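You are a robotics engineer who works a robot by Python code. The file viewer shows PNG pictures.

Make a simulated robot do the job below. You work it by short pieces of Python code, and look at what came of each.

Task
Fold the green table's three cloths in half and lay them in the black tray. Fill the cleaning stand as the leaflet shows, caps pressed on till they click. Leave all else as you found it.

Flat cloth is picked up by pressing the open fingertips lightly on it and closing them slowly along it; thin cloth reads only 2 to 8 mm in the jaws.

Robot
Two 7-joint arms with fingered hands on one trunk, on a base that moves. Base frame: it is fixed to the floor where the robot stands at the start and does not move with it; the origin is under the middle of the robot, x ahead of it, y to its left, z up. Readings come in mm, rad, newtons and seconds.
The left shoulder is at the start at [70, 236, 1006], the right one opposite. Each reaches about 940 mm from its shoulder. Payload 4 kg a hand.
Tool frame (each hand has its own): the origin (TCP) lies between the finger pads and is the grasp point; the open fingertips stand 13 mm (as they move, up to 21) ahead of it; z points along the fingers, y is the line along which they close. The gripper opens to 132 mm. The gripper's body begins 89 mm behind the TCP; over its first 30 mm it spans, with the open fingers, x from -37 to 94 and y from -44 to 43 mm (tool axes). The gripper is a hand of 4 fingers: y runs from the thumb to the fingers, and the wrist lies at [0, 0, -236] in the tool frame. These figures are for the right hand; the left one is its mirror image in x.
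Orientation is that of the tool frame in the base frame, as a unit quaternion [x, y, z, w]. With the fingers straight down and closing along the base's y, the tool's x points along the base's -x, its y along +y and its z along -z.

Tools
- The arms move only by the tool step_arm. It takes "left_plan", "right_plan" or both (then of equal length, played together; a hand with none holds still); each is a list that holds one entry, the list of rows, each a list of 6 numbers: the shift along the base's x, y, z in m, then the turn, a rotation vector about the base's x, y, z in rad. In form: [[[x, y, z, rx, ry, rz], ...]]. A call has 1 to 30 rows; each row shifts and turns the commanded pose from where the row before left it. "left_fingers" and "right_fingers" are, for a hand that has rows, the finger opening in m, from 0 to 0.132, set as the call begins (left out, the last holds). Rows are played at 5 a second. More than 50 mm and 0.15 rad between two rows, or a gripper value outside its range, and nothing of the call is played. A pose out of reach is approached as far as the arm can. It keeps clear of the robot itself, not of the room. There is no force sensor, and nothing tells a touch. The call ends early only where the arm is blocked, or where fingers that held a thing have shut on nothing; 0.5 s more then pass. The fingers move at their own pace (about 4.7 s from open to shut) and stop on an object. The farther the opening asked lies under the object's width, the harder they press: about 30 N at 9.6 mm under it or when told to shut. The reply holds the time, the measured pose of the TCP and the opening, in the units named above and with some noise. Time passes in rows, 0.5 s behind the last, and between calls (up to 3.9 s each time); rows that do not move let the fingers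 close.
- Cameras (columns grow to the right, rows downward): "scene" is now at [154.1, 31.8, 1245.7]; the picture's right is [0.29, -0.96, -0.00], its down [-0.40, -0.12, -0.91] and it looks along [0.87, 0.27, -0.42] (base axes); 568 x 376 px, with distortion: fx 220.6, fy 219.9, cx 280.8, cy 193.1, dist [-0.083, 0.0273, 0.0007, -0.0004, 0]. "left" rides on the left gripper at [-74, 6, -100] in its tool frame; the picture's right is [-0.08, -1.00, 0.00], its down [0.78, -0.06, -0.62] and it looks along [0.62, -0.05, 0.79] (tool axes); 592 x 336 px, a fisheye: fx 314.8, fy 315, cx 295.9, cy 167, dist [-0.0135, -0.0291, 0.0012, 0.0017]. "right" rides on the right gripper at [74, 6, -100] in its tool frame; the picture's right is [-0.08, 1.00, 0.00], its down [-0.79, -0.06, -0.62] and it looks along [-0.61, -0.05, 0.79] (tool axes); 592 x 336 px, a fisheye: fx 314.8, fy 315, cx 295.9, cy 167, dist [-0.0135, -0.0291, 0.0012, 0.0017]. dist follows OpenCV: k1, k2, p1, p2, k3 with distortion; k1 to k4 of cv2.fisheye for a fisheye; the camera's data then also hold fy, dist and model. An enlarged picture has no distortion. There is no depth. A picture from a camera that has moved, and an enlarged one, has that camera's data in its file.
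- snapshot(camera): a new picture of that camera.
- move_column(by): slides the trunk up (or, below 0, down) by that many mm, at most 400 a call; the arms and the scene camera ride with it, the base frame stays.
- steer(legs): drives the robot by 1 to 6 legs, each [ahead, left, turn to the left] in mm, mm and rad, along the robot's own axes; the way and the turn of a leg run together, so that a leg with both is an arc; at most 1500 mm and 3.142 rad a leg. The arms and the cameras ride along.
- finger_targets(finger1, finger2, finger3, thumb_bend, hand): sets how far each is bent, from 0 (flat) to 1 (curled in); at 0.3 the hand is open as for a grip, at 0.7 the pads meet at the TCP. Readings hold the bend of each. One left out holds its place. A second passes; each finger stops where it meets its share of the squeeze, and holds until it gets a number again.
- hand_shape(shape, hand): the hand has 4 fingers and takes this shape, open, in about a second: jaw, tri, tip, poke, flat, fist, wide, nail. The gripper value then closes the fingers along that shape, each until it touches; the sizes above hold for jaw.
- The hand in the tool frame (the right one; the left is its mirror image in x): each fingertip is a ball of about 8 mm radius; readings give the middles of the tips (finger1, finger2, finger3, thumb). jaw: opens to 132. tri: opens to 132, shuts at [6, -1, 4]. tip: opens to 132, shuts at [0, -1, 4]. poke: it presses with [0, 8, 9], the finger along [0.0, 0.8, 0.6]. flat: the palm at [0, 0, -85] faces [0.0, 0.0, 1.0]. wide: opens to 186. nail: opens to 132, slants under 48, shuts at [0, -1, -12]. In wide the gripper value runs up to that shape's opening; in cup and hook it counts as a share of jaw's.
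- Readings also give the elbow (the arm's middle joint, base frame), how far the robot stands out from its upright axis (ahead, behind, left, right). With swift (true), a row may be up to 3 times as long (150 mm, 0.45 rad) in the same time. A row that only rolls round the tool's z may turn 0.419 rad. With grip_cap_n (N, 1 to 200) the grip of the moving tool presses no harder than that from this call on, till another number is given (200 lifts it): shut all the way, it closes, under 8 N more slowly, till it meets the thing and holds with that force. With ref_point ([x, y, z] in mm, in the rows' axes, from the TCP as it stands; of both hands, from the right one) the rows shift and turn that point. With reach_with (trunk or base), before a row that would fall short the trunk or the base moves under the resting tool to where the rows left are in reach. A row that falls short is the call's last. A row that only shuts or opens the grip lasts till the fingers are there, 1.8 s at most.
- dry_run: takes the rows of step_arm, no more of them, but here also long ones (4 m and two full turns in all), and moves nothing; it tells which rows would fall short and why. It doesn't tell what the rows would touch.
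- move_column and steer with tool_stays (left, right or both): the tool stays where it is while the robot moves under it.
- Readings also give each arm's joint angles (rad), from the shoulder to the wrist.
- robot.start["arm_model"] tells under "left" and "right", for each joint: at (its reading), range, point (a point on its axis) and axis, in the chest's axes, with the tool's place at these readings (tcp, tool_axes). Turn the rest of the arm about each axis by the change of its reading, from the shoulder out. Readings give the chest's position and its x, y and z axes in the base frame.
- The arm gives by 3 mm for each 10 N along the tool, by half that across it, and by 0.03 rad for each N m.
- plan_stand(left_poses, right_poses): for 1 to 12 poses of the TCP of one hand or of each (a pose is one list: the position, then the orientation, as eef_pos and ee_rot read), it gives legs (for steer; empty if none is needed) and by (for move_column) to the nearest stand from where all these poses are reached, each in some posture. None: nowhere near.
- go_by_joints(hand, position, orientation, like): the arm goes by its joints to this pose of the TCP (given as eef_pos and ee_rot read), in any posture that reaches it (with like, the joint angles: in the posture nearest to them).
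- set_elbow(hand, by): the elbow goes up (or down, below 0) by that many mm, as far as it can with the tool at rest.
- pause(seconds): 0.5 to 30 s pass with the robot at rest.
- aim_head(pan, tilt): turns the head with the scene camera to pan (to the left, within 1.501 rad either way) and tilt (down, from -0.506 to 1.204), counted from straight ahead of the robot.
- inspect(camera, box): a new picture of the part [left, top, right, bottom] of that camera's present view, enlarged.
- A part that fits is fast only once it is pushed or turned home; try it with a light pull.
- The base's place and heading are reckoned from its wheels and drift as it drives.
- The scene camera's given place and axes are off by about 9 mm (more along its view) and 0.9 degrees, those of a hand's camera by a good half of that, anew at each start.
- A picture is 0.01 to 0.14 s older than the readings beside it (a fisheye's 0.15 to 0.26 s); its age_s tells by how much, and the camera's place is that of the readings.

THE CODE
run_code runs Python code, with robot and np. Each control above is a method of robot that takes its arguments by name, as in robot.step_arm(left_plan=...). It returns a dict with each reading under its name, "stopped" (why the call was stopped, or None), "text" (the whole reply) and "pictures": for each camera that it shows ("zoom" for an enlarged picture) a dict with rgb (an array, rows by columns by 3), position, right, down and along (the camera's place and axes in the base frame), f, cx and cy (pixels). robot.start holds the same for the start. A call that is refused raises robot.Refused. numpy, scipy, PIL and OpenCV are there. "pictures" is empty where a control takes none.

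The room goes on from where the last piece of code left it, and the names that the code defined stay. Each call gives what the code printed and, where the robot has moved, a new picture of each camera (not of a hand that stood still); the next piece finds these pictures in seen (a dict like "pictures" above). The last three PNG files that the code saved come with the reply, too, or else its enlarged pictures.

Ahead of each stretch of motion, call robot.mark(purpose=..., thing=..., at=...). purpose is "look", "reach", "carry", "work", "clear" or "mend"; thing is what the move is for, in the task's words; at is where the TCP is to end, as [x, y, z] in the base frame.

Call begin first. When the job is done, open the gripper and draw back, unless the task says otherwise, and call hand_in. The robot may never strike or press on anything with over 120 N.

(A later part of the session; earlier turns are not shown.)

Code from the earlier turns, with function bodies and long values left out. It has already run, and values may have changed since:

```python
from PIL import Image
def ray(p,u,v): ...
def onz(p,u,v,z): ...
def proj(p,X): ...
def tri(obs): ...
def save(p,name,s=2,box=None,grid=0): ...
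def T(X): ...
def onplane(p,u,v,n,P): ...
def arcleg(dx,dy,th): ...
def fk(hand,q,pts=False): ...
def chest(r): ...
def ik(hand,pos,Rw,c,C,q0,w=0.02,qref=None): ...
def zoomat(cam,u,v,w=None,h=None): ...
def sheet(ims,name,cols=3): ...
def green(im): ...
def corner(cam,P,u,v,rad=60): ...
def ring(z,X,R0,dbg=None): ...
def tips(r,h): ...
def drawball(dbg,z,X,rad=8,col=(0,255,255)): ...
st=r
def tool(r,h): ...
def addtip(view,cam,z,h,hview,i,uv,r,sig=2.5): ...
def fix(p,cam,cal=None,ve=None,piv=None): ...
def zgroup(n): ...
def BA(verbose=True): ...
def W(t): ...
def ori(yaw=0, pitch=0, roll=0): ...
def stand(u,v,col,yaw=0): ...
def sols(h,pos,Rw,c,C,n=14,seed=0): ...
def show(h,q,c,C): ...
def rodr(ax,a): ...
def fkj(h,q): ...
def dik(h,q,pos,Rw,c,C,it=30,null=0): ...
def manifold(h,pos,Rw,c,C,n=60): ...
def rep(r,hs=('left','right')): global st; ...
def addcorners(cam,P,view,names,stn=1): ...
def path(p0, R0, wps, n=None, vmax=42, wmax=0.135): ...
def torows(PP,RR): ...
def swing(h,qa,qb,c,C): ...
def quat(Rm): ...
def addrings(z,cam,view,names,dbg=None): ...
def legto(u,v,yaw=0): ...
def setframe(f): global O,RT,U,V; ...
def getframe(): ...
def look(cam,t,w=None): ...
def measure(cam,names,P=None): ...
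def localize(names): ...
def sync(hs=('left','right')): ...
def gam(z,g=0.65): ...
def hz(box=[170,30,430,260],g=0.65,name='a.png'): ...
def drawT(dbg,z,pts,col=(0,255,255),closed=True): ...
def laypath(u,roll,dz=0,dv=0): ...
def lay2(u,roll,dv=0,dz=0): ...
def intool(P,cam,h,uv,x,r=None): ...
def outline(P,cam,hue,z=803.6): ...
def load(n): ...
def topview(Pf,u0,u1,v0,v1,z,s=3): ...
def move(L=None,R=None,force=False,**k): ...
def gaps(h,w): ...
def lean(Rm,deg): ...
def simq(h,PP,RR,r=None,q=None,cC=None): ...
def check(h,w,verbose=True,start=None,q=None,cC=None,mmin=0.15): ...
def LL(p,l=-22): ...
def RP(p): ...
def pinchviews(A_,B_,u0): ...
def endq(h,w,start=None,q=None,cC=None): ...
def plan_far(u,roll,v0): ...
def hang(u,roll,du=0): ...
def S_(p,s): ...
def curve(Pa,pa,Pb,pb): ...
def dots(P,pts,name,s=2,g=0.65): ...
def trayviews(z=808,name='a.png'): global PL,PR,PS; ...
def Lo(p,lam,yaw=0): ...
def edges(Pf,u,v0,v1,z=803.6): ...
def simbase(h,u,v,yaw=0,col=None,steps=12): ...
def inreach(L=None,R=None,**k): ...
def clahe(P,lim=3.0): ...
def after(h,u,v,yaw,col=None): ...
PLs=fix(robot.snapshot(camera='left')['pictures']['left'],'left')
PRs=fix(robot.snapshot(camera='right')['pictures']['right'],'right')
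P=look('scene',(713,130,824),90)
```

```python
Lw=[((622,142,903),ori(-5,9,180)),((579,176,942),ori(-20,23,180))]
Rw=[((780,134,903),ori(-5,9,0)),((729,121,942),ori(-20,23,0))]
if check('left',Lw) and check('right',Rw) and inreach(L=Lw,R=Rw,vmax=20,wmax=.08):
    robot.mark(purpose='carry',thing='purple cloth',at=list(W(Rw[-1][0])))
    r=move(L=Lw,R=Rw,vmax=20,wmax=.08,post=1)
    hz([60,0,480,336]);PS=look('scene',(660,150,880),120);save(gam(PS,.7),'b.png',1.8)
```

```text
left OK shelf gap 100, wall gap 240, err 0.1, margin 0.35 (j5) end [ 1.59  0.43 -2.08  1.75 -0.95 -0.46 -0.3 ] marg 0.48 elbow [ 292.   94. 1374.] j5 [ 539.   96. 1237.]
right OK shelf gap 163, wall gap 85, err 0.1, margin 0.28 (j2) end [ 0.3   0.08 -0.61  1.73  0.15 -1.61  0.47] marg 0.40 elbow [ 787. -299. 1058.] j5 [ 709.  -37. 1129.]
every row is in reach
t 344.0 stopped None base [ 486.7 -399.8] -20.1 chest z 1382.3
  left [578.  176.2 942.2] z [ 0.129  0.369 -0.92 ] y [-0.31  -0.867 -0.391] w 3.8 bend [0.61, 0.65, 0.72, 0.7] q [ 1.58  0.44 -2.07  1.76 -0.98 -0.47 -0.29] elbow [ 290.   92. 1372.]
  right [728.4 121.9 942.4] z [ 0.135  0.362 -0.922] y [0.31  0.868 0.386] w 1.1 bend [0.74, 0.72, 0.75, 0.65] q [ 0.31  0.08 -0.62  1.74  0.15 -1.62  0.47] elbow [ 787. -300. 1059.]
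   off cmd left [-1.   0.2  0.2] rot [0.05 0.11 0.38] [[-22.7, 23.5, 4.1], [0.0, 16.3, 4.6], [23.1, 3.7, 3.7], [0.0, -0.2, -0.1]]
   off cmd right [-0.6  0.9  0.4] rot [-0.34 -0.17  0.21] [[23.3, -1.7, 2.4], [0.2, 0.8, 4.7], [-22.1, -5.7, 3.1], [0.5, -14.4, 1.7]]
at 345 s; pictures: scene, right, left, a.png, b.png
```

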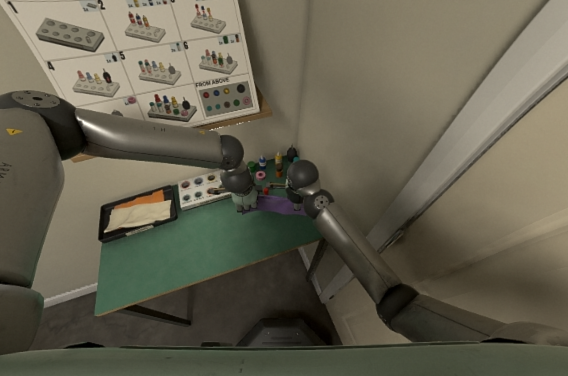

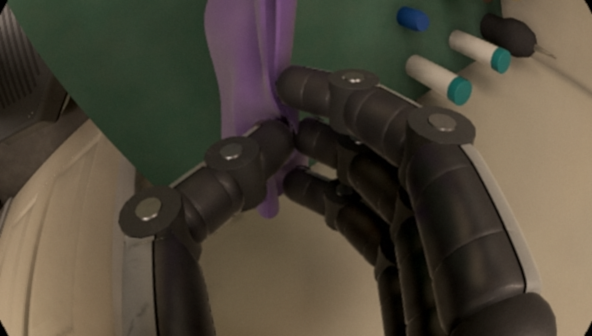

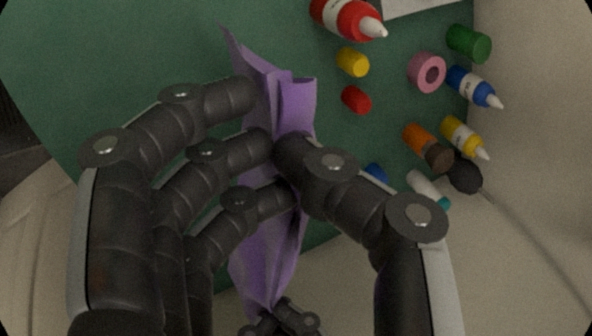

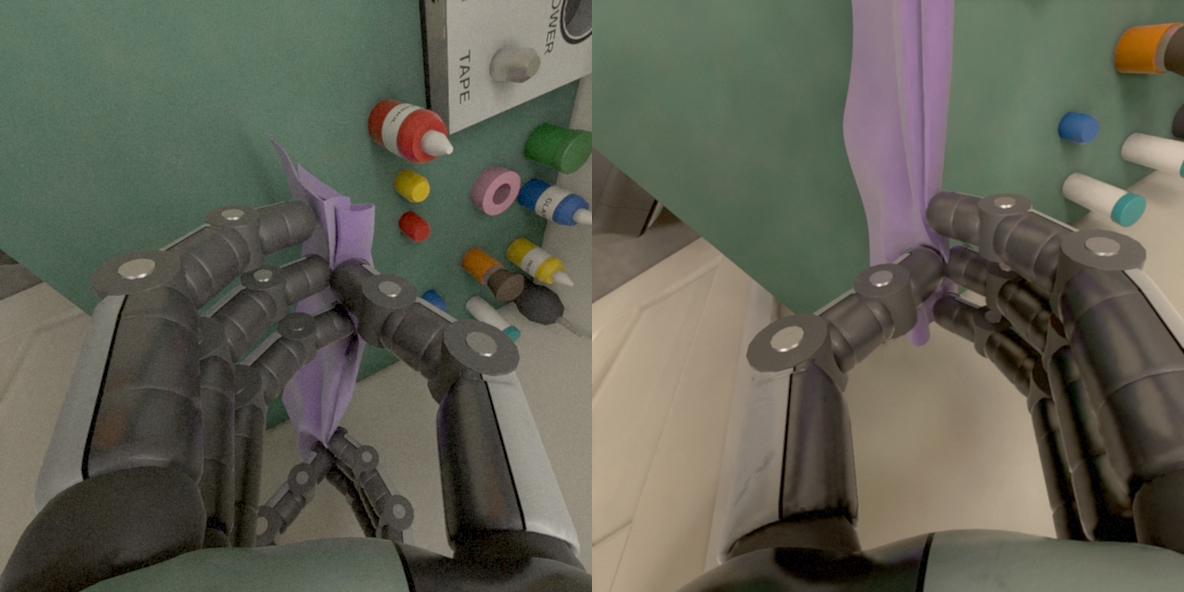

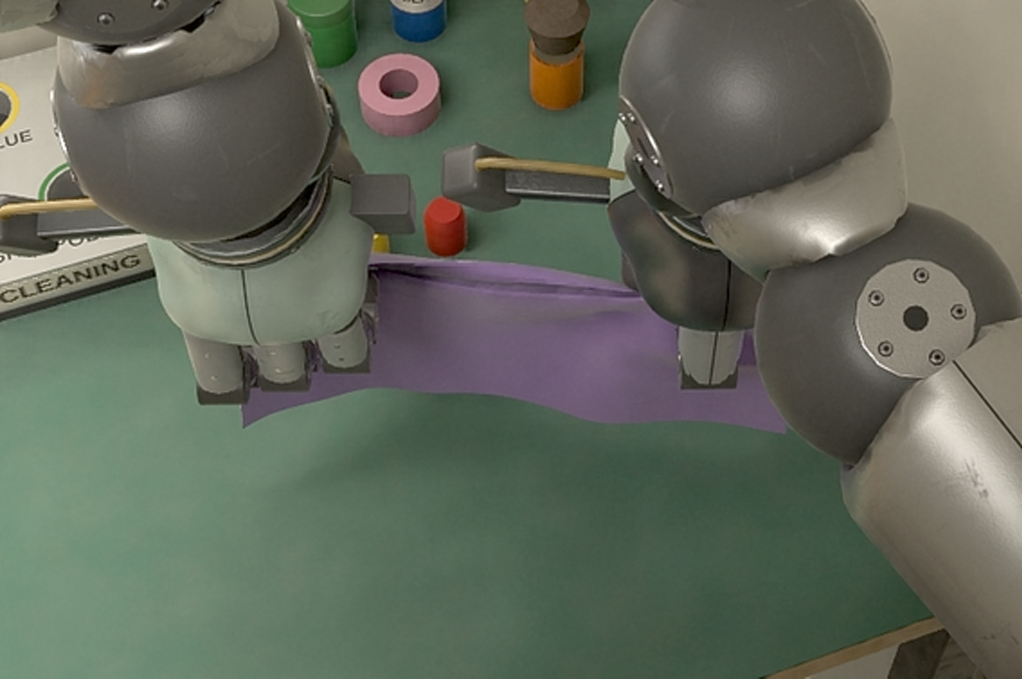

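```python
def insp(cam,box): return fix(robot.inspect(camera=cam,box=box)['pictures']['zoom'],cam)
ITEMS1=dict(frame=getframe().copy(),L=[insp('left',b) for b in ([290,0,400,110],[380,0,520,140],[380,90,520,230],[300,0,530,230])],R=[insp('right',[380,0,570,140])],S=[look('scene',(680,370,830),60),look('scene',(640,360,830),100)])
sheet([gam(p,.7) for p in ITEMS1['L']],'c.png',2)
leg=legto(179,-380,0);print(leg)
robot.mark(purpose='carry',thing='purple cloth',at=list(W((228,192,942))))
r=robot.steer(legs=[leg]);rep(r)
PS=look('scene',(150,330,830),120);save(gam(PS,.8),'b.png',1.8)
localize(['alc','gla','deg','blo','sw1','sw2','bru','pol']);rep(st)
```

```text
[-34.44253484769616, 308.007889447439, 0.35156669226956994]
t 347.0 stopped None base [ 180.2 -387.5] 0.3 chest z 1382.5
  left [ 67.3 190.7 942.5] z [-0.002  0.389 -0.921] y [ 0.008 -0.921 -0.389] w 3.8 bend [0.61, 0.65, 0.72, 0.7] q [ 1.58  0.44 -2.07  1.77 -0.97 -0.47 -0.3 ] elbow [-177.   10. 1372.]
  right [226.9 193.  942.5] z [-0.001  0.387 -0.922] y [-0.013  0.922  0.387] w 1.1 bend [0.74, 0.72, 0.75, 0.65] q [ 0.31  0.08 -0.62  1.74  0.15 -1.62  0.47] elbow [ 427. -182. 1059.]
frame change [-1.838  1.255] 0.030215136158692563 {'alc': [0.6, 0.0], 'gla': [0.1, -0.2], 'deg': [-0.2, 0.0], 'blo': [-0.6, -0.1], 'sw2': [0.3, 0.1], 'bru': [0.0, 0.1], 'pol': [-0.2, 0.0]}
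t 347.0 stopped None base [ 182.  -388.6] 0.3 chest z 1382.5
  left [ 69.4 189.6 942.5] z [-0.002  0.389 -0.921] y [ 0.008 -0.921 -0.389] w 3.8 bend [0.61, 0.65, 0.72, 0.7] q [ 1.58  0.44 -2.07  1.77 -0.97 -0.47 -0.3 ] elbow [-175.    9. 1372.]
  right [229.  191.9 942.5] z [-0.001  0.387 -0.922] y [-0.012  0.922  0.387] w 1.1 bend [0.74, 0.72, 0.75, 0.65] q [ 0.31  0.08 -0.62  1.74  0.15 -1.62  0.47] elbow [ 428. -183. 1059.]
at 349 s; pictures: scene, right, left, c.png, b.png
```

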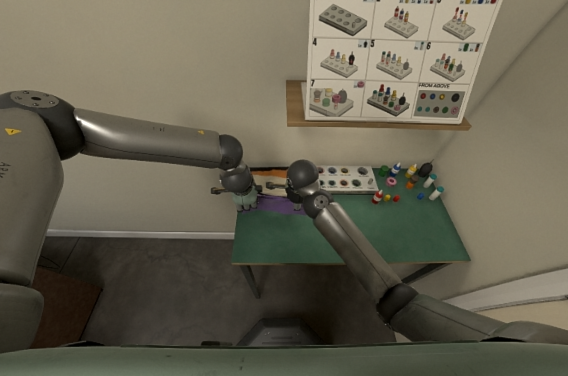

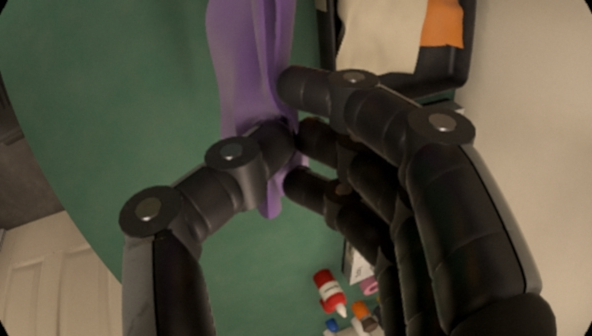

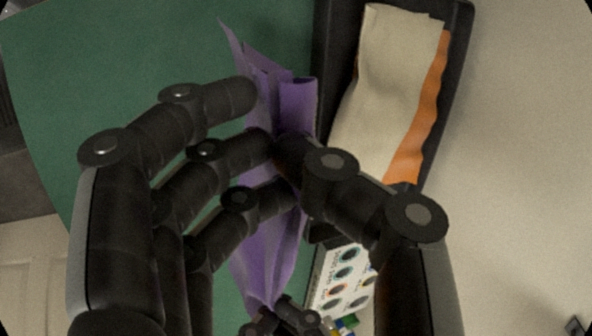

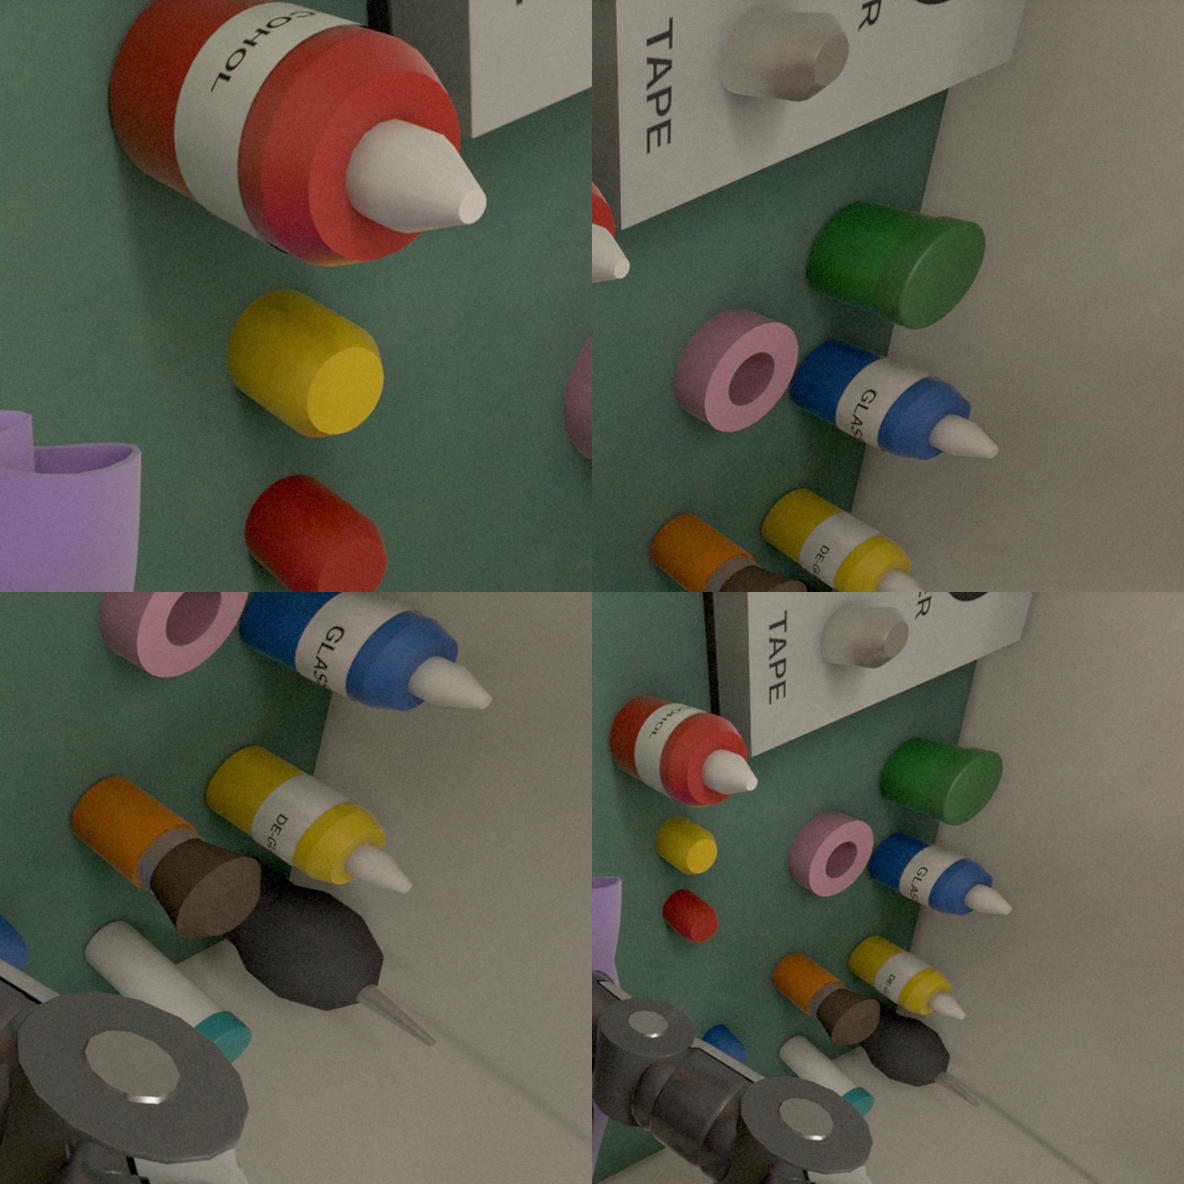

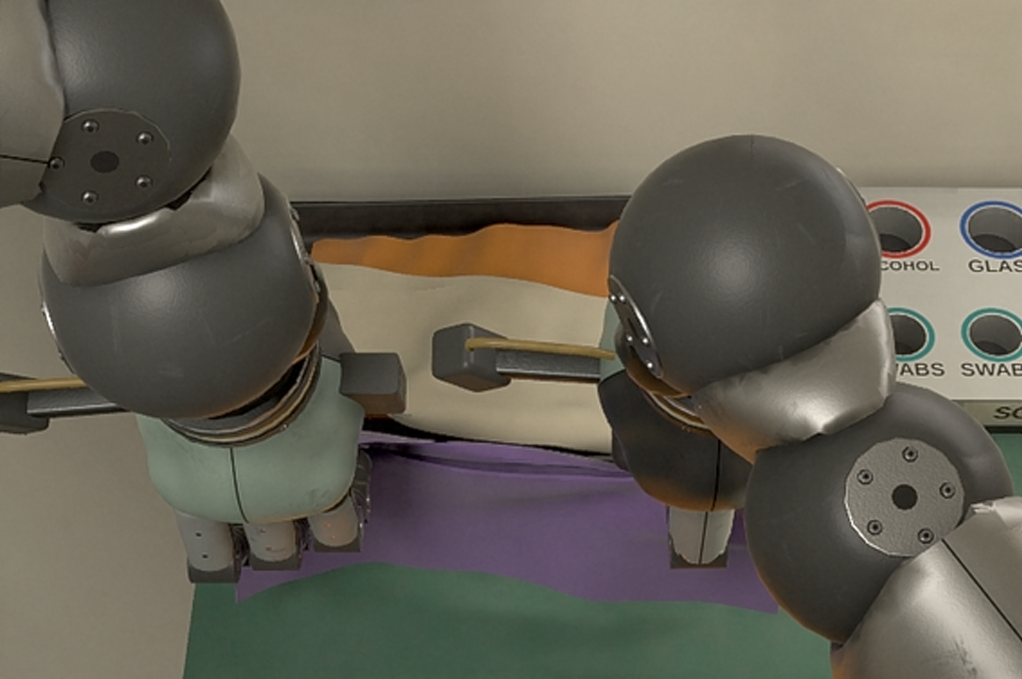

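```python
sync()
PS=look('scene',(150,200,880),80);PL=insp('left',[180,0,380,200]);PL2=insp('left',[190,170,356,336]);PR=insp('right',[150,0,380,230])
save(clahe(PS,2),'a.png',1.8,grid=50);save(clahe(PL,2),'b.png',1.5,grid=50);save(clahe(PL2,2),'c.png',1.5,grid=50)
```

```text
at 350 s; pictures: a.png, b.png, c.png
```

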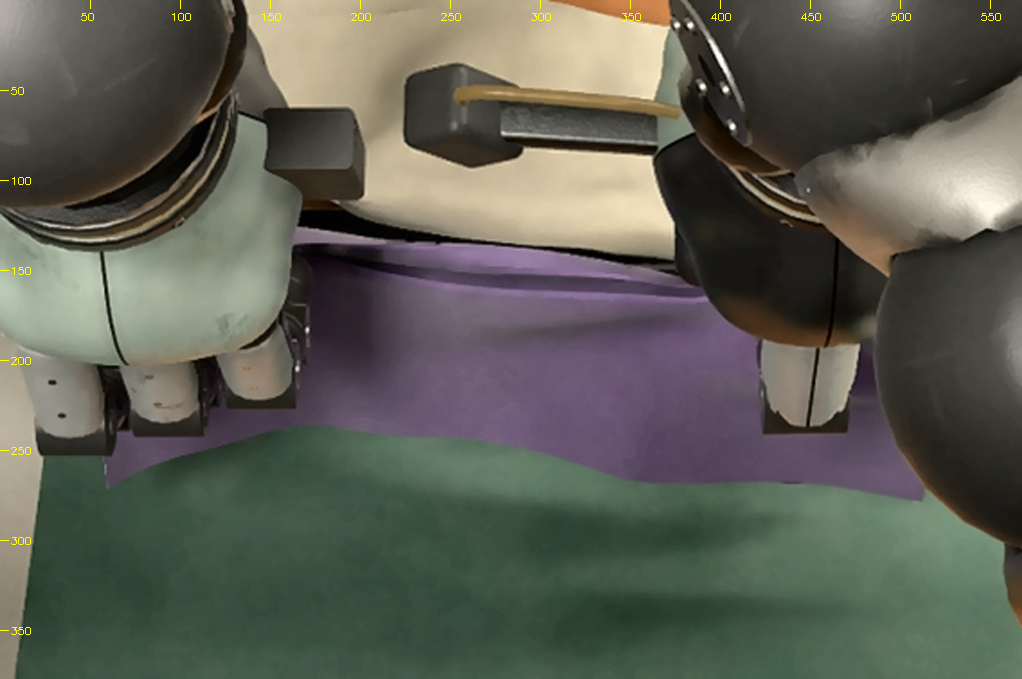

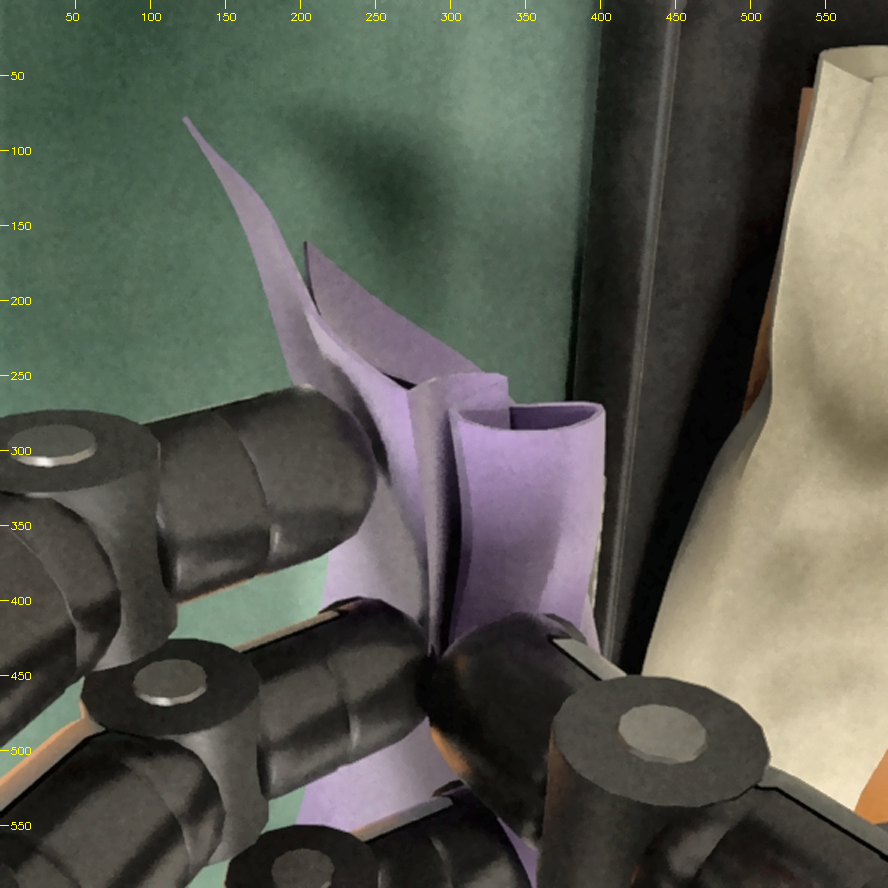

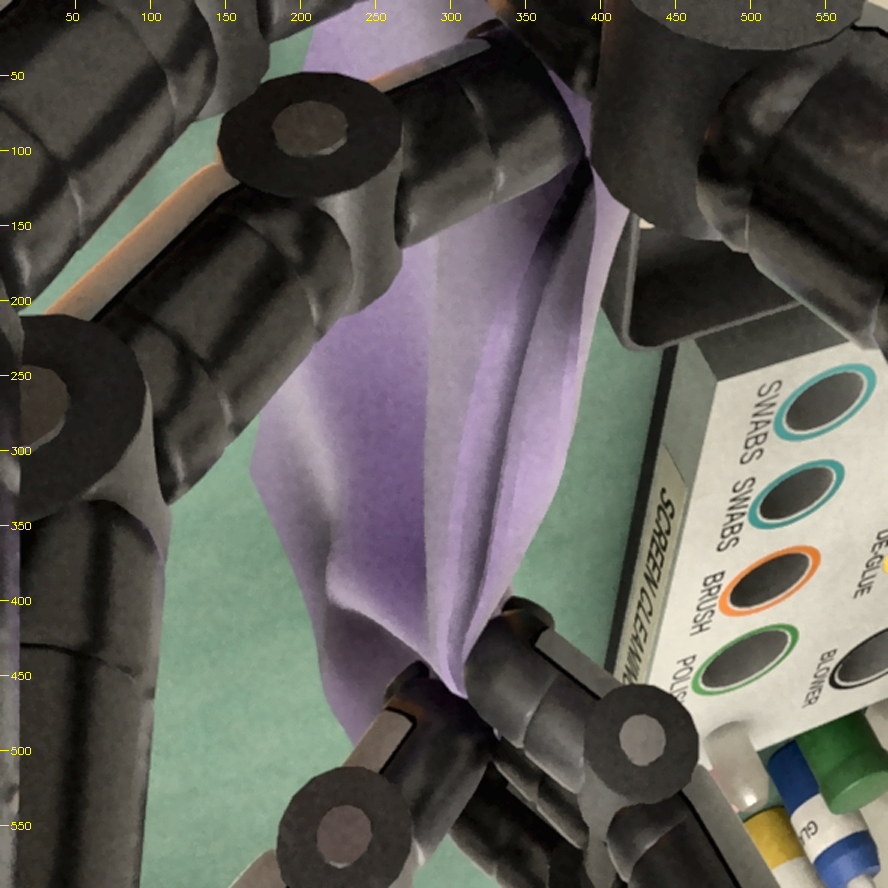

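```python
X,e=tri([(PS,60,271),(PL,123,78)]);print('left near corner',T(X).round(1),e)
o,d=ray(PL,203,160);print('far corner ray',[T(o+d*t).round() for t in (150,165,180,195,210)])
edge=[(60,271),(90,256),(130,245),(165,235),(230,241),(280,246),(320,259),(360,267),(440,268),(480,273),(512,278)]
print('L');curve(PL2,[(213,5),(200,50),(200,225),(167,310),(195,380),(215,450),(232,492)],PS,edge)
print('right corner ray');o,d=ray(PS,512,278);print([T(o+d*t).round() for t in (850,865,880,895,910)])
X,e=tri([(PS,512,278)]+[(PS,512,278)]) if False else (None,None)
save(clahe(PR,2),'b.png',1.5,grid=50)
print(T(PS['position']))
```

```text
left near corner [ 30.1 176.  841.8] [2.0, 2.0]
far corner ray [array([ 34., 182., 891.]), array([ 38., 185., 877.]), array([ 42., 189., 863.]), array([ 46., 192., 849.]), array([ 50., 196., 835.])]
L
[188.4 202.  799.9] [0.0, 0.0]
[195.6 194.7 811.6] [0.1, 0.1]
[274.2 188.8 814.6] [2.2, 2.2]
[268.9 169.9 848.1] [2.2, 2.2]
[268.8 166.  869.8] [9.9, 9.9]
[250.1 159.2 898.6] [15.8, 15.8]
[151.7 146.9 952. ] [19.4, 19.4]
right corner ray
[array([271., 176., 833.]), array([273., 183., 820.]), array([274., 191., 807.]), array([276., 198., 794.]), array([278., 205., 781.])]
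[ 173.869 -242.503 1566.374]
at 350 s; pictures: b.png
```

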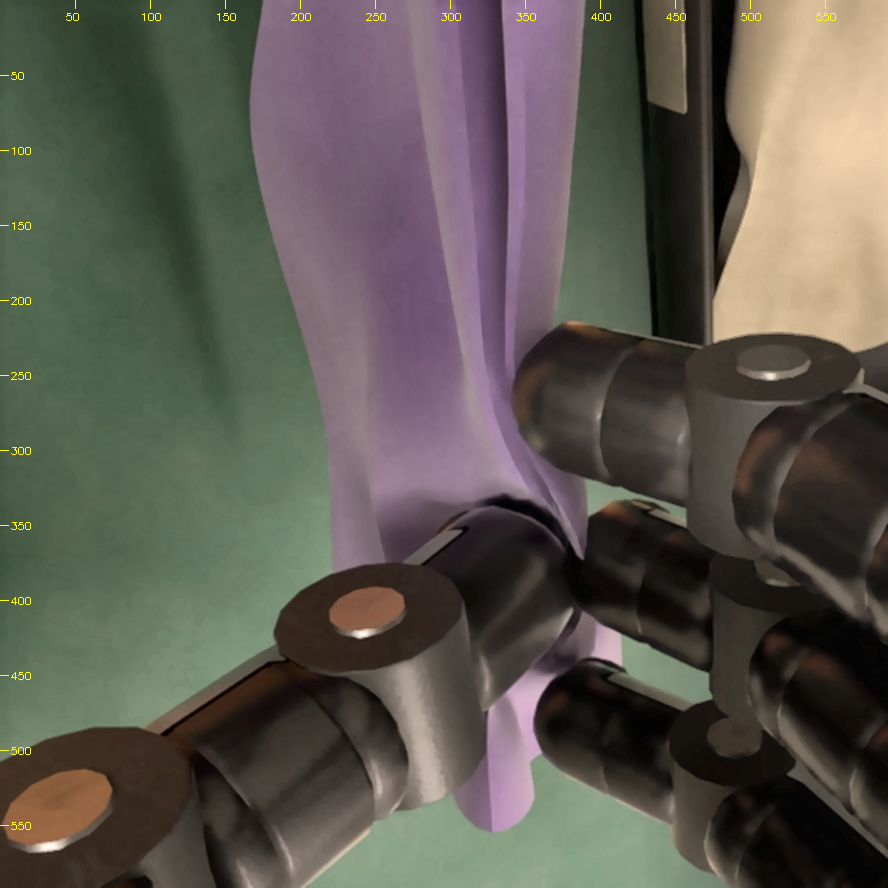

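```python
Lw=[((67,280,950),ori(0,31,180)),((65,360,949),ori(0,38,180)),((65,414,942),ori(0,41,180))]
Rw=[((227,282,950),ori(0,32,0)),((225,362,949),ori(0,40,0)),((225,414,943),ori(0,44,0))]
ok=check('left',Lw)&check('right',Rw)
if ok and inreach(L=Lw,R=Rw,vmax=24):
    robot.mark(purpose='carry',thing='purple cloth',at=list(W(Rw[-1][0])))
    r=move(L=Lw,R=Rw,vmax=24,post=1)
    PS=look('scene',(150,390,860),100);save(gam(PS,.8),'a.png',1.8,grid=50)
    PR=insp('right',[80,0,400,160]);PL=insp('left',[130,0,430,200])
    save(gam(PR),'b.png',1.5,grid=50);save(gam(PL),'c.png',1.5,grid=50)
```

```text
left OK shelf gap 135, wall gap 808, err 0.0, margin 0.43 (j3) end [ 1.46  0.21 -2.14  1.   -0.55 -0.34 -0.72] marg 0.43 elbow [ -95.   27. 1329.] j5 [  48.  225. 1189.]
right BAD shelf gap 63, wall gap 449, err 0.0, margin 0.36 (j2) end [ 0.7  -0.04 -0.62  0.97  0.14 -0.94  0.5 ] marg 0.36 elbow [ 388.  -70. 1133.] j5 [ 255.  178. 1108.]
at 350 s; pictures: none, as the robot has not moved
```

```python
Lw=[((67,280,948),ori(0,33,180)),((65,360,947),ori(0,40,180)),((65,414,942),ori(0,42,180))]
Rw=[((227,282,947),ori(0,35,0)),((225,362,946),ori(0,43,0)),((225,414,943),ori(0,45,0))]
ok=check('left',Lw)&check('right',Rw)
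if ok and inreach(L=Lw,R=Rw,vmax=24):
    robot.mark(purpose='carry',thing='purple cloth',at=list(W(Rw[-1][0])))
    r=move(L=Lw,R=Rw,vmax=24,post=1)
    PS=look('scene',(150,390,860),100);save(gam(PS,.8),'a.png',1.8,grid=50)
    PR=insp('right',[80,0,400,160]);PL=insp('left',[130,0,430,200])
    save(gam(PR),'b.png',1.5,grid=50);save(gam(PL),'c.png',1.5,grid=50)
```

```text
left OK shelf gap 137, wall gap 808, err 0.0, margin 0.42 (j3) end [ 1.46  0.21 -2.14  1.02 -0.53 -0.36 -0.72] marg 0.42 elbow [ -97.   26. 1329.] j5 [  47.  222. 1186.]
right OK shelf gap 75, wall gap 444, err 0.0, margin 0.37 (j2) end [ 0.7  -0.03 -0.64  0.98  0.14 -0.92  0.54] marg 0.37 elbow [ 393.  -70. 1132.] j5 [ 257.  175. 1106.]
every row is in reach
t 352.5 stopped None base [ 181.7 -388.6] 0.3 chest z 1381.9
  left [ 62.6 413.7 941.6] z [ 0.004  0.668 -0.744] y [ 0.001 -0.744 -0.668] w 3.8 bend [0.61, 0.65, 0.72, 0.7] q [ 1.46  0.23 -2.12  1.05 -0.54 -0.39 -0.73] elbow [-107.   24. 1330.]
  right [222.7 413.5 942.6] z [ 0.     0.704 -0.71 ] y [-0.003  0.71   0.704] w 1.1 bend [0.74, 0.72, 0.75, 0.65] q [ 0.68 -0.02 -0.64  1.01  0.15 -0.94  0.52] elbow [ 392.  -75. 1128.]
   off cmd left [-2.4 -0.3 -0.4] rot [-0.07 -0.24 -0.1 ] [[-22.7, 23.5, 4.1], [0.0, 16.3, 4.6], [23.1, 3.7, 3.7], [0.0, -0.2, -0.1]]
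   off cmd right [-2.3 -0.5 -0.4] rot [-0.24 -0.14  0.11] [[23.3, -1.7, 2.4], [-0.4, 0.4, 6.6], [-22.1, -5.7, 3.1], [0.5, -14.4, 1.7]]
at 354 s; pictures: scene, right, left, a.png, b.png, c.png
```

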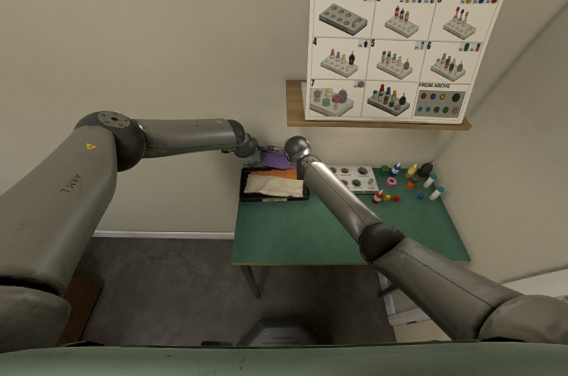

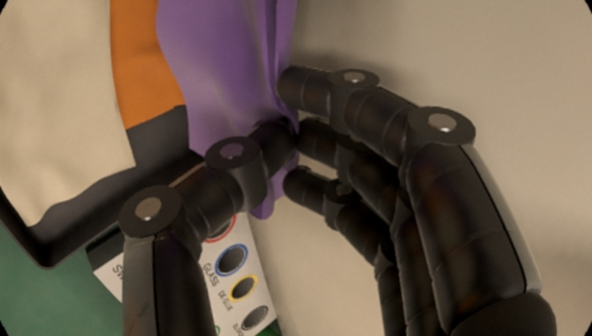

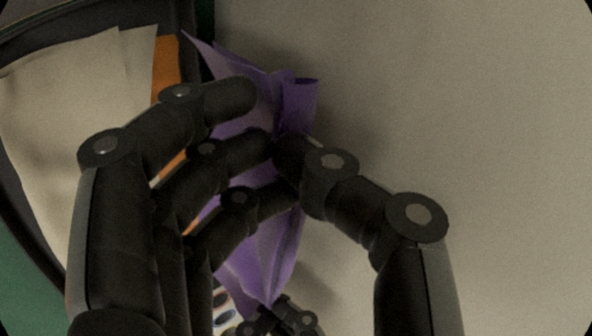

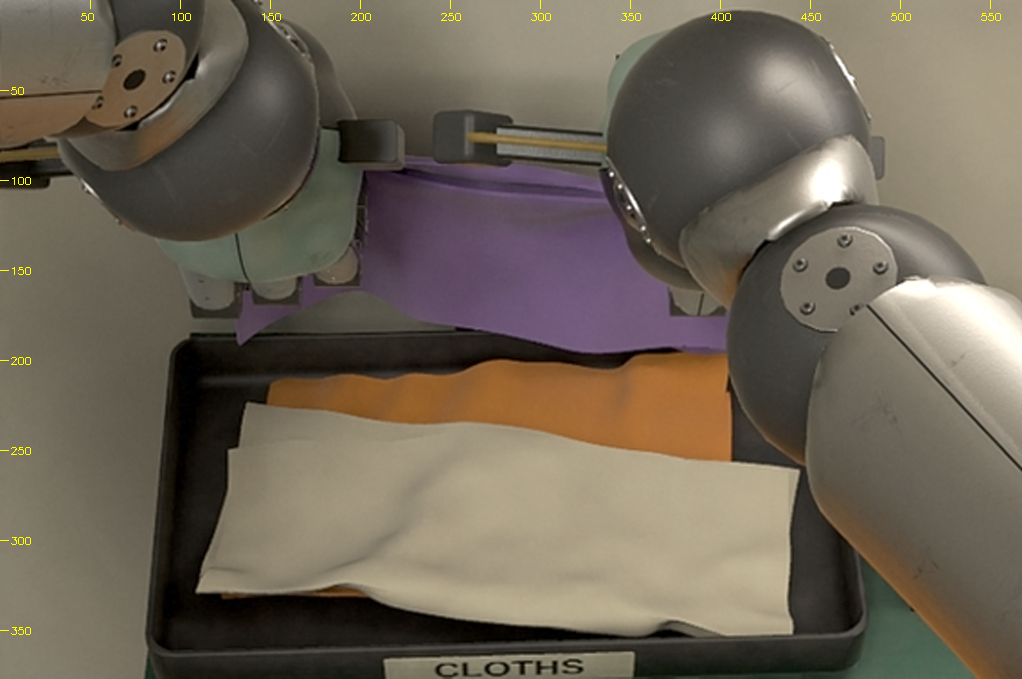

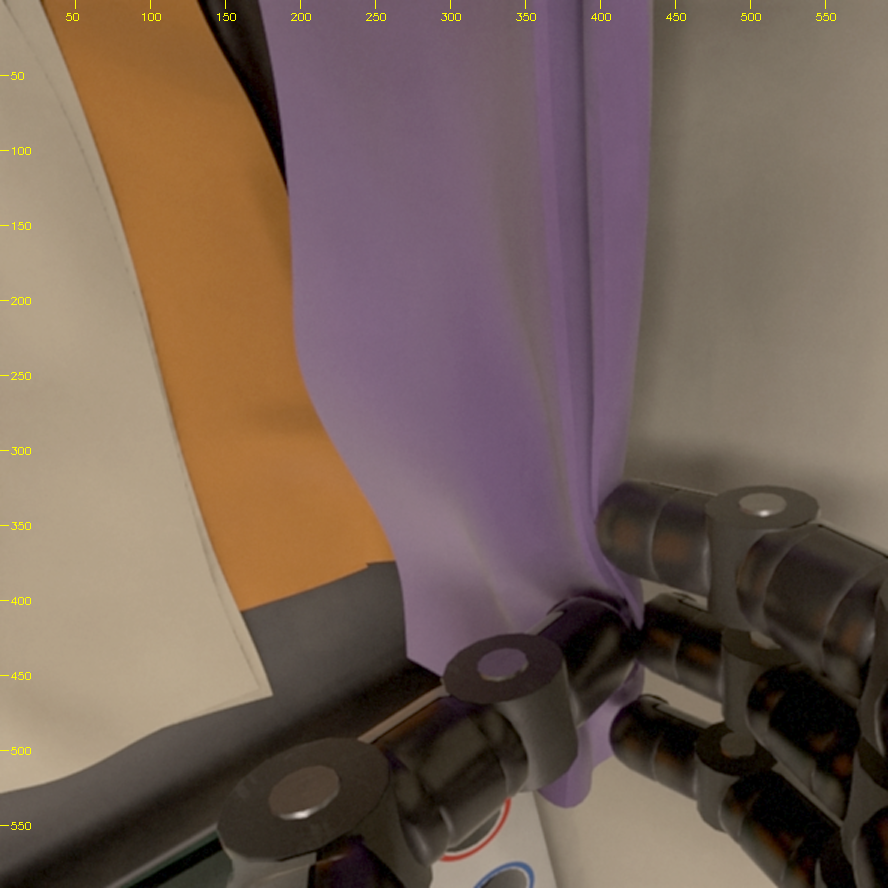

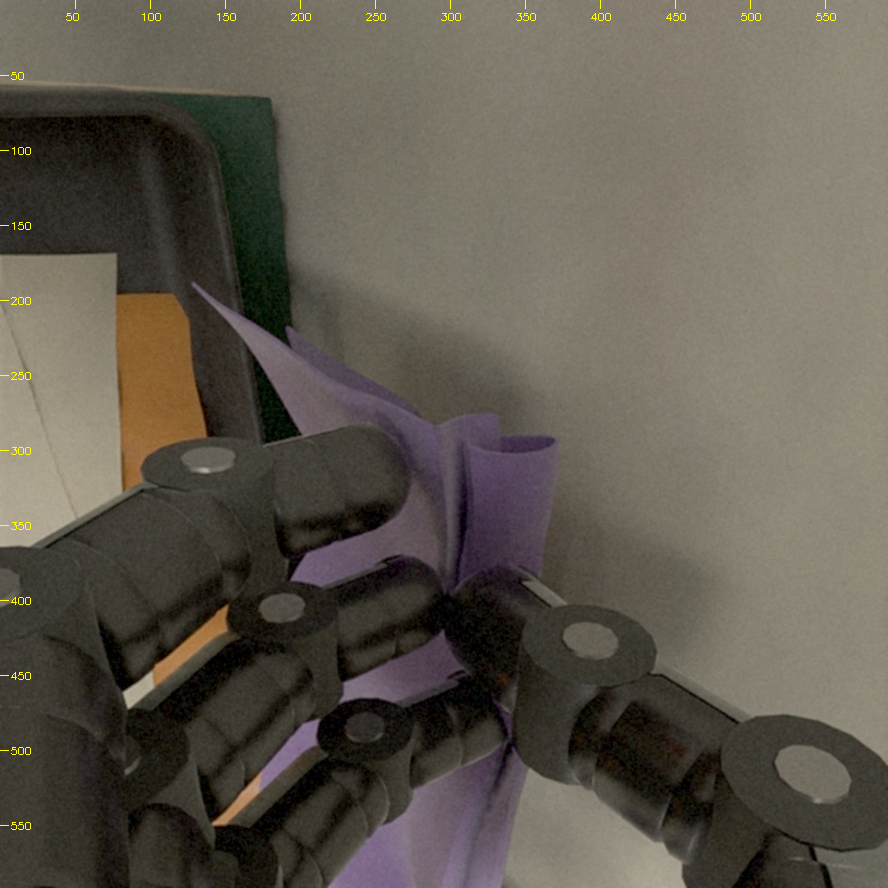

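```python
X,e=tri([(PS,132,191),(PL,127,188)]);print('left near corner',T(X).round(1),e)
edge=[(132,191),(150,176),(170,166),(193,162),(230,178),(270,184),(310,194),(350,196),(380,194),(403,196)]
print('R');curve(PR,[(174,3),(185,70),(193,150),(197,240),(230,310),(262,370),(272,437)],PS,edge)
o,d=ray(PL,191,217);print('far corner ray',[T(o+d*t).round() for t in (150,165,180,195,210)])
```

```text
left near corner [ 30.3 410.  842.7] [1.1, 1.1]
R
[125.  416.6 845.3] [0.1, 0.1]
[138.9 414.  844.9] [0.2, 0.2]
[157.4 409.5 843.1] [0.2, 0.2]
[180.  398.3 850.8] [0.0, 0.0]
[204.9 402.8 845. ] [0.1, 0.1]
[234.6 410.1 837.2] [0.0, 0.0]
[242.3 389.2 867.1] [6.1, 6.1]
far corner ray [array([ 30., 411., 883.]), array([ 34., 417., 871.]), array([ 38., 424., 858.]), array([ 42., 431., 845.]), array([ 46., 437., 832.])]
at 354 s; pictures: none, as the robot has not moved
```

```python
Lw=[((64,401,920),ori(0,40,180)),((64,385,899),ori(0,38,180)),((64,354,874),ori(0,33,180)),((64,316,852),ori(0,29,180))]
Rw=[((224,399,920),ori(0,42,0)),((224,381,899),ori(0,39,0)),((224,349,874),ori(0,33,0)),((224,308,852),ori(0,29,0))]
if check('left',Lw) and check('right',Rw) and inreach(L=Lw,R=Rw,vmax=15):
    robot.mark(purpose='carry',thing='purple cloth',at=list(W(Rw[-1][0])))
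    r=move(L=Lw,R=Rw,vmax=15,post=1)
    trayviews(826);hz([100,0,460,336],g=.65,name='b.png');save(gam(PS,.8),'c.png',1.8)
```

```text
left OK shelf gap 138, wall gap 813, err 0.1, margin 0.43 (j3) end [ 1.37  0.25 -2.12  1.13 -0.64 -0.35 -0.67] marg 0.44 elbow [-113.   19. 1296.] j5 [  47.  184. 1133.]
right OK shelf gap 80, wall gap 484, err 0.0, margin 0.36 (j2) end [ 0.5  -0.02 -0.57  1.13  0.07 -1.13  0.52] marg 0.38 elbow [ 394. -122. 1089.] j5 [ 259.  123. 1058.]
every row is in reach
t 356.7 stopped None base [ 181.7 -388.6] 0.3 chest z 1383.2
  left [ 61.8 315.3 851.7] z [ 0.005  0.487 -0.873] y [-0.    -0.873 -0.487] w 3.8 bend [0.61, 0.65, 0.72, 0.7] q [ 1.37  0.26 -2.13  1.15 -0.63 -0.35 -0.66] elbow [-117.   16. 1300.]
  right [221.7 307.7 851.9] z [-0.     0.489 -0.873] y [-0.002  0.873  0.489] w 1.1 bend [0.74, 0.72, 0.75, 0.65] q [ 0.49 -0.02 -0.58  1.14  0.08 -1.13  0.51] elbow [ 393. -126. 1090.]
   off cmd left [-2.2 -0.7 -0.3] rot [ 0.15 -0.23 -0.16] [[-22.7, 23.5, 4.1], [0.0, 16.3, 4.6], [23.1, 3.7, 3.7], [0.0, -0.2, -0.1]]
   off cmd right [-2.3 -0.3 -0.1] rot [ 0.25 -0.06  0.12] [[23.3, -1.7, 2.4], [-0.4, 0.4, 6.6], [-22.1, -5.7, 3.1], [0.5, -14.4, 1.7]]
at 357 s; pictures: scene, right, left, a.png, b.png, c.png
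```

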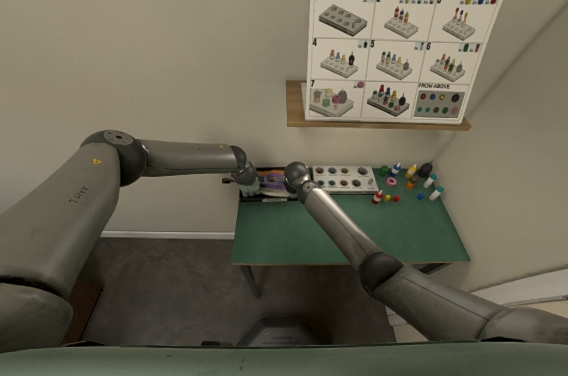

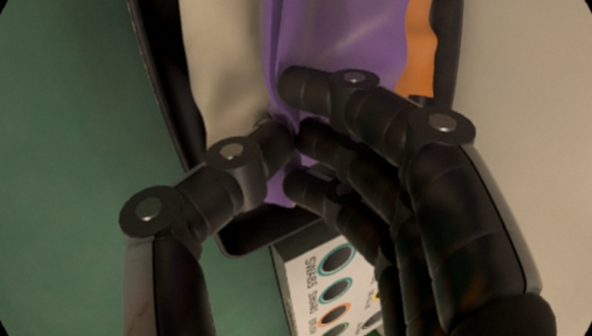

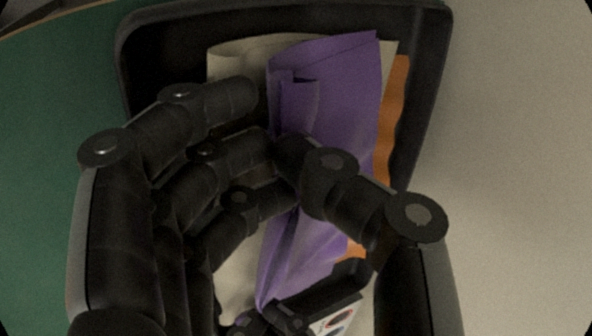

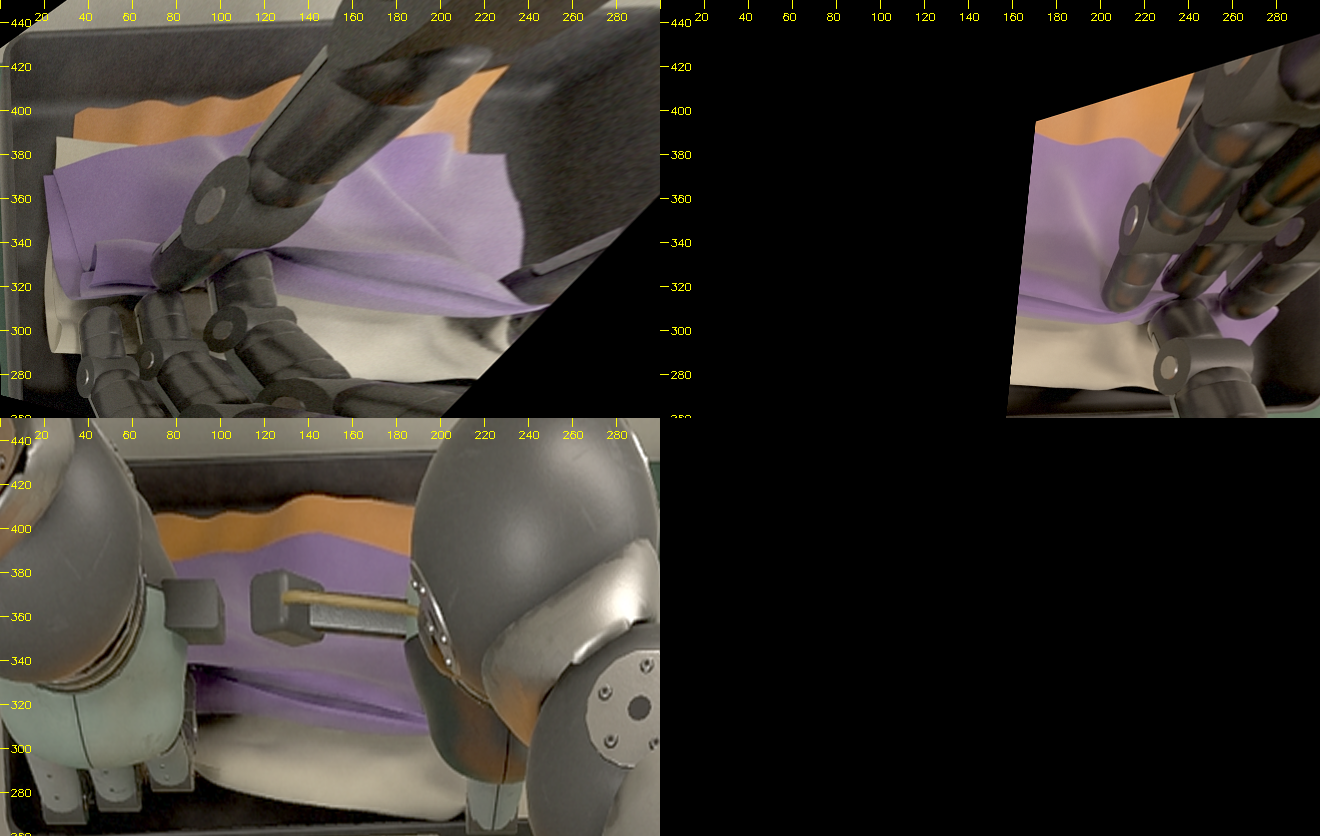

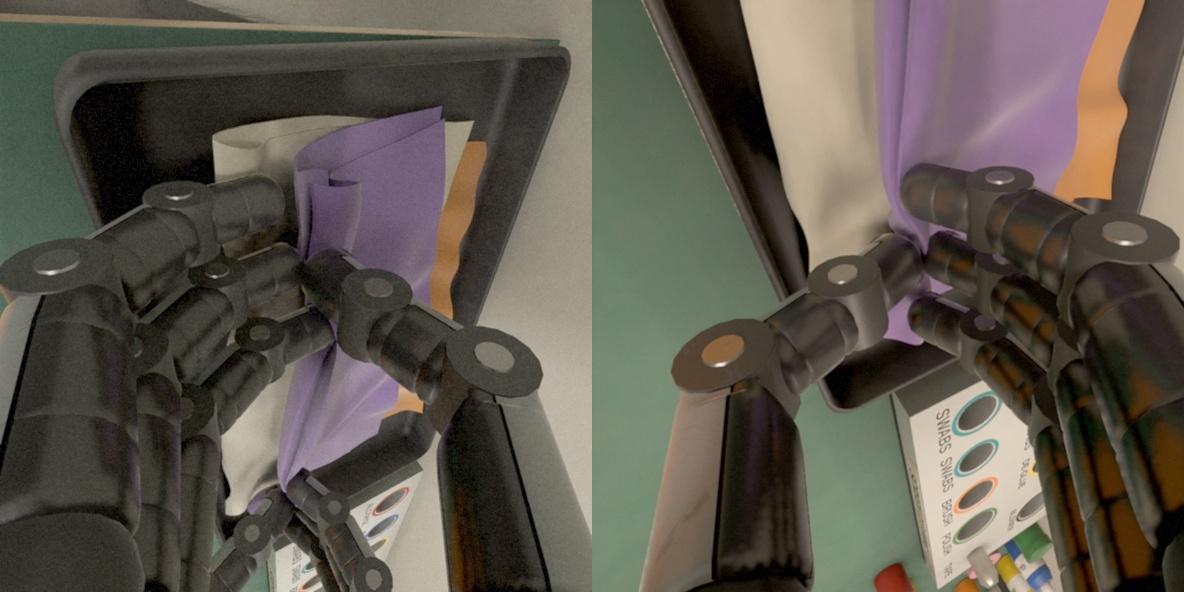

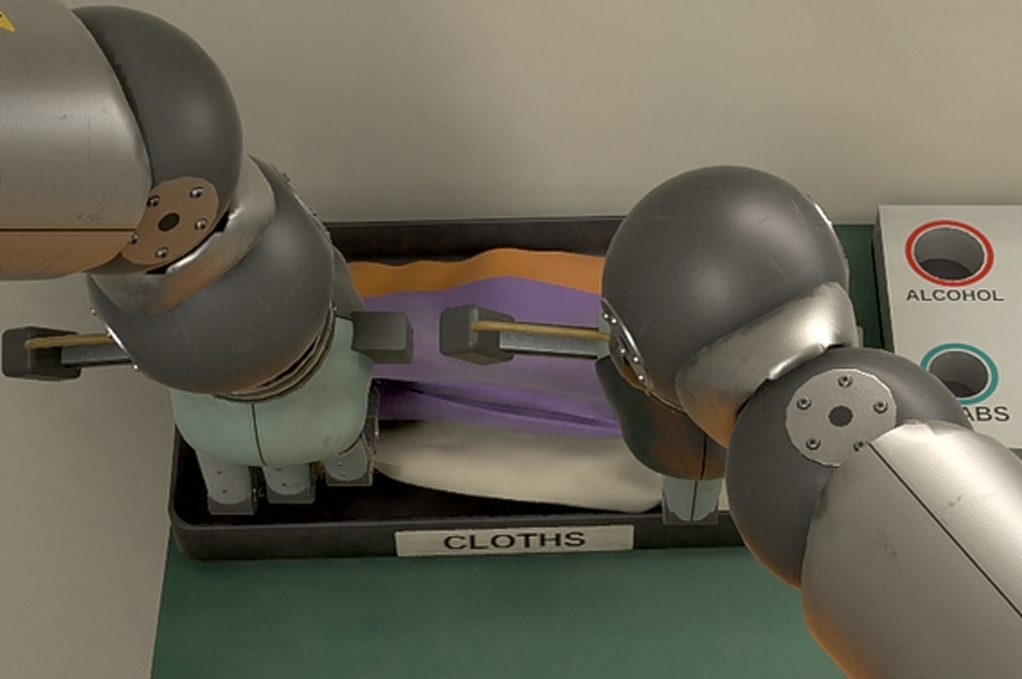

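```python
Lw=[((64,295,847),ori(0,22,180))];Rw=[((224,297,847),ori(0,22,0))]
if check('left',Lw) and check('right',Rw) and inreach(L=Lw,R=Rw,vmax=10,wmax=.05):
    r=move(L=Lw,R=Rw,vmax=10,wmax=.05)
    Lw=[((64,288,854),ori(0,22,180)),((66,262,888),ori(0,21,180)),((72,205,925),ori(0,18,180))]
    Rw=[((224,290,854),ori(0,22,0)),((226,264,888),ori(0,21,0)),((232,205,925),ori(0,18,0))]
    if check('left',Lw) and check('right',Rw) and inreach(L=Lw,R=Rw,vmax=18):
        robot.mark(purpose='clear',thing='purple cloth',at=list(W(Rw[-1][0])))
        r=move(L=Lw,R=Rw,vmax=18,pre=3,lf=22,rf=22,cap=200)
        PS=look('scene',(150,350,825),80);save(clahe(PS,2),'a.png',1.8,grid=50)
        PR=insp('right',[330,0,592,200]);PL=insp('left',[330,0,592,260])
        sheet([clahe(PL,2),clahe(PR,2)],'b.png',2)
        Image.fromarray(clahe(topview(PS,0,300,250,450,826,s=3),2)).save('c.png')
```

```text
left OK shelf gap 148, wall gap 814, err 0.1, margin 0.43 (j3) end [ 1.37  0.23 -2.11  1.1  -0.73 -0.23 -0.65] marg 0.46 elbow [-106.   20. 1300.] j5 [  53.  191. 1142.]
right OK shelf gap 126, wall gap 485, err 0.0, margin 0.33 (j2) end [ 0.52 -0.07 -0.48  1.07  0.01 -1.23  0.48] marg 0.33 elbow [ 379. -115. 1098.] j5 [ 258.  138. 1066.]
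every row is in reach
t 358.0 stopped None base [ 181.7 -388.6] 0.3 chest z 1383.2
  left [ 62.3 294.8 846.6] z [ 0.003  0.372 -0.928] y [-0.001 -0.928 -0.372] w 3.4 bend [0.62, 0.65, 0.72, 0.7] q [ 1.38  0.24 -2.1   1.12 -0.74 -0.24 -0.65] elbow [-111.   18. 1302.]
  right [222.4 296.  846.4] z [ 0.002  0.376 -0.927] y [-0.005  0.927  0.376] w 1.1 bend [0.74, 0.72, 0.75, 0.65] q [ 0.51 -0.07 -0.49  1.09  0.02 -1.23  0.48] elbow [ 381. -120. 1096.]
   off cmd left [-1.7 -0.2 -0.4] rot [-0.16 -0.14 -0.13] [[-22.9, 22.8, 3.6], [0.0, 16.3, 4.6], [23.1, 3.7, 3.7], [0.0, -0.2, -0.1]]
   off cmd right [-1.6 -1.  -0.6] rot [ 0.09 -0.19  0.2 ] [[23.3, -1.7, 2.4], [-0.4, 0.4, 6.6], [-22.1, -5.7, 3.1], [0.5, -14.4, 1.7]]
left OK shelf gap 146, wall gap 806, err 0.1, margin 0.46 (j3) end [ 1.53  0.4  -2.03  1.6  -0.98 -0.34 -0.4 ] marg 0.49 elbow [-161.   16. 1357.] j5 [  62.  132. 1228.]
right OK shelf gap 92, wall gap 475, err 0.0, margin 0.33 (j2) end [ 0.33 -0.   -0.49  1.61  0.02 -1.62  0.48] marg 0.38 elbow [ 403. -173. 1063.] j5 [ 268.   67. 1124.]
every row is in reach
t 361.3 stopped None base [ 181.7 -388.6] 0.3 chest z 1382.6
  left [ 69.5 205.1 925.1] z [ 0.001  0.315 -0.949] y [-0.003 -0.949 -0.315] w 21.8 bend [0.63, 0.63, 0.63, 0.63] q [ 1.54  0.4  -2.04  1.62 -0.97 -0.34 -0.39] elbow [-163.   13. 1360.]
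  right [230.3 204.2 924.8] z [-0.001  0.311 -0.95 ] y [-0.001  0.95   0.311] w 21.6 bend [0.63, 0.63, 0.64, 0.64] q [ 0.32  0.   -0.5   1.62  0.03 -1.63  0.48] elbow [ 404. -176. 1062.]
   off cmd left [-2.5  0.1  0.1] rot [ 0.34 -0.02 -0.18] [[-22.0, 18.1, 5.9], [0.4, 18.4, 4.7], [22.3, 19.7, 4.6], [-0.6, -19.5, 4.0]]
   off cmd right [-1.7 -0.8 -0.2] rot [0.11 0.04 0.06] [[23.1, 19.0, 4.9], [-0.3, 18.9, 5.5], [-22.8, 19.3, 5.1], [-0.1, -20.6, 3.5]]
at 361 s; pictures: scene, right, left, a.png, b.png, c.png
```

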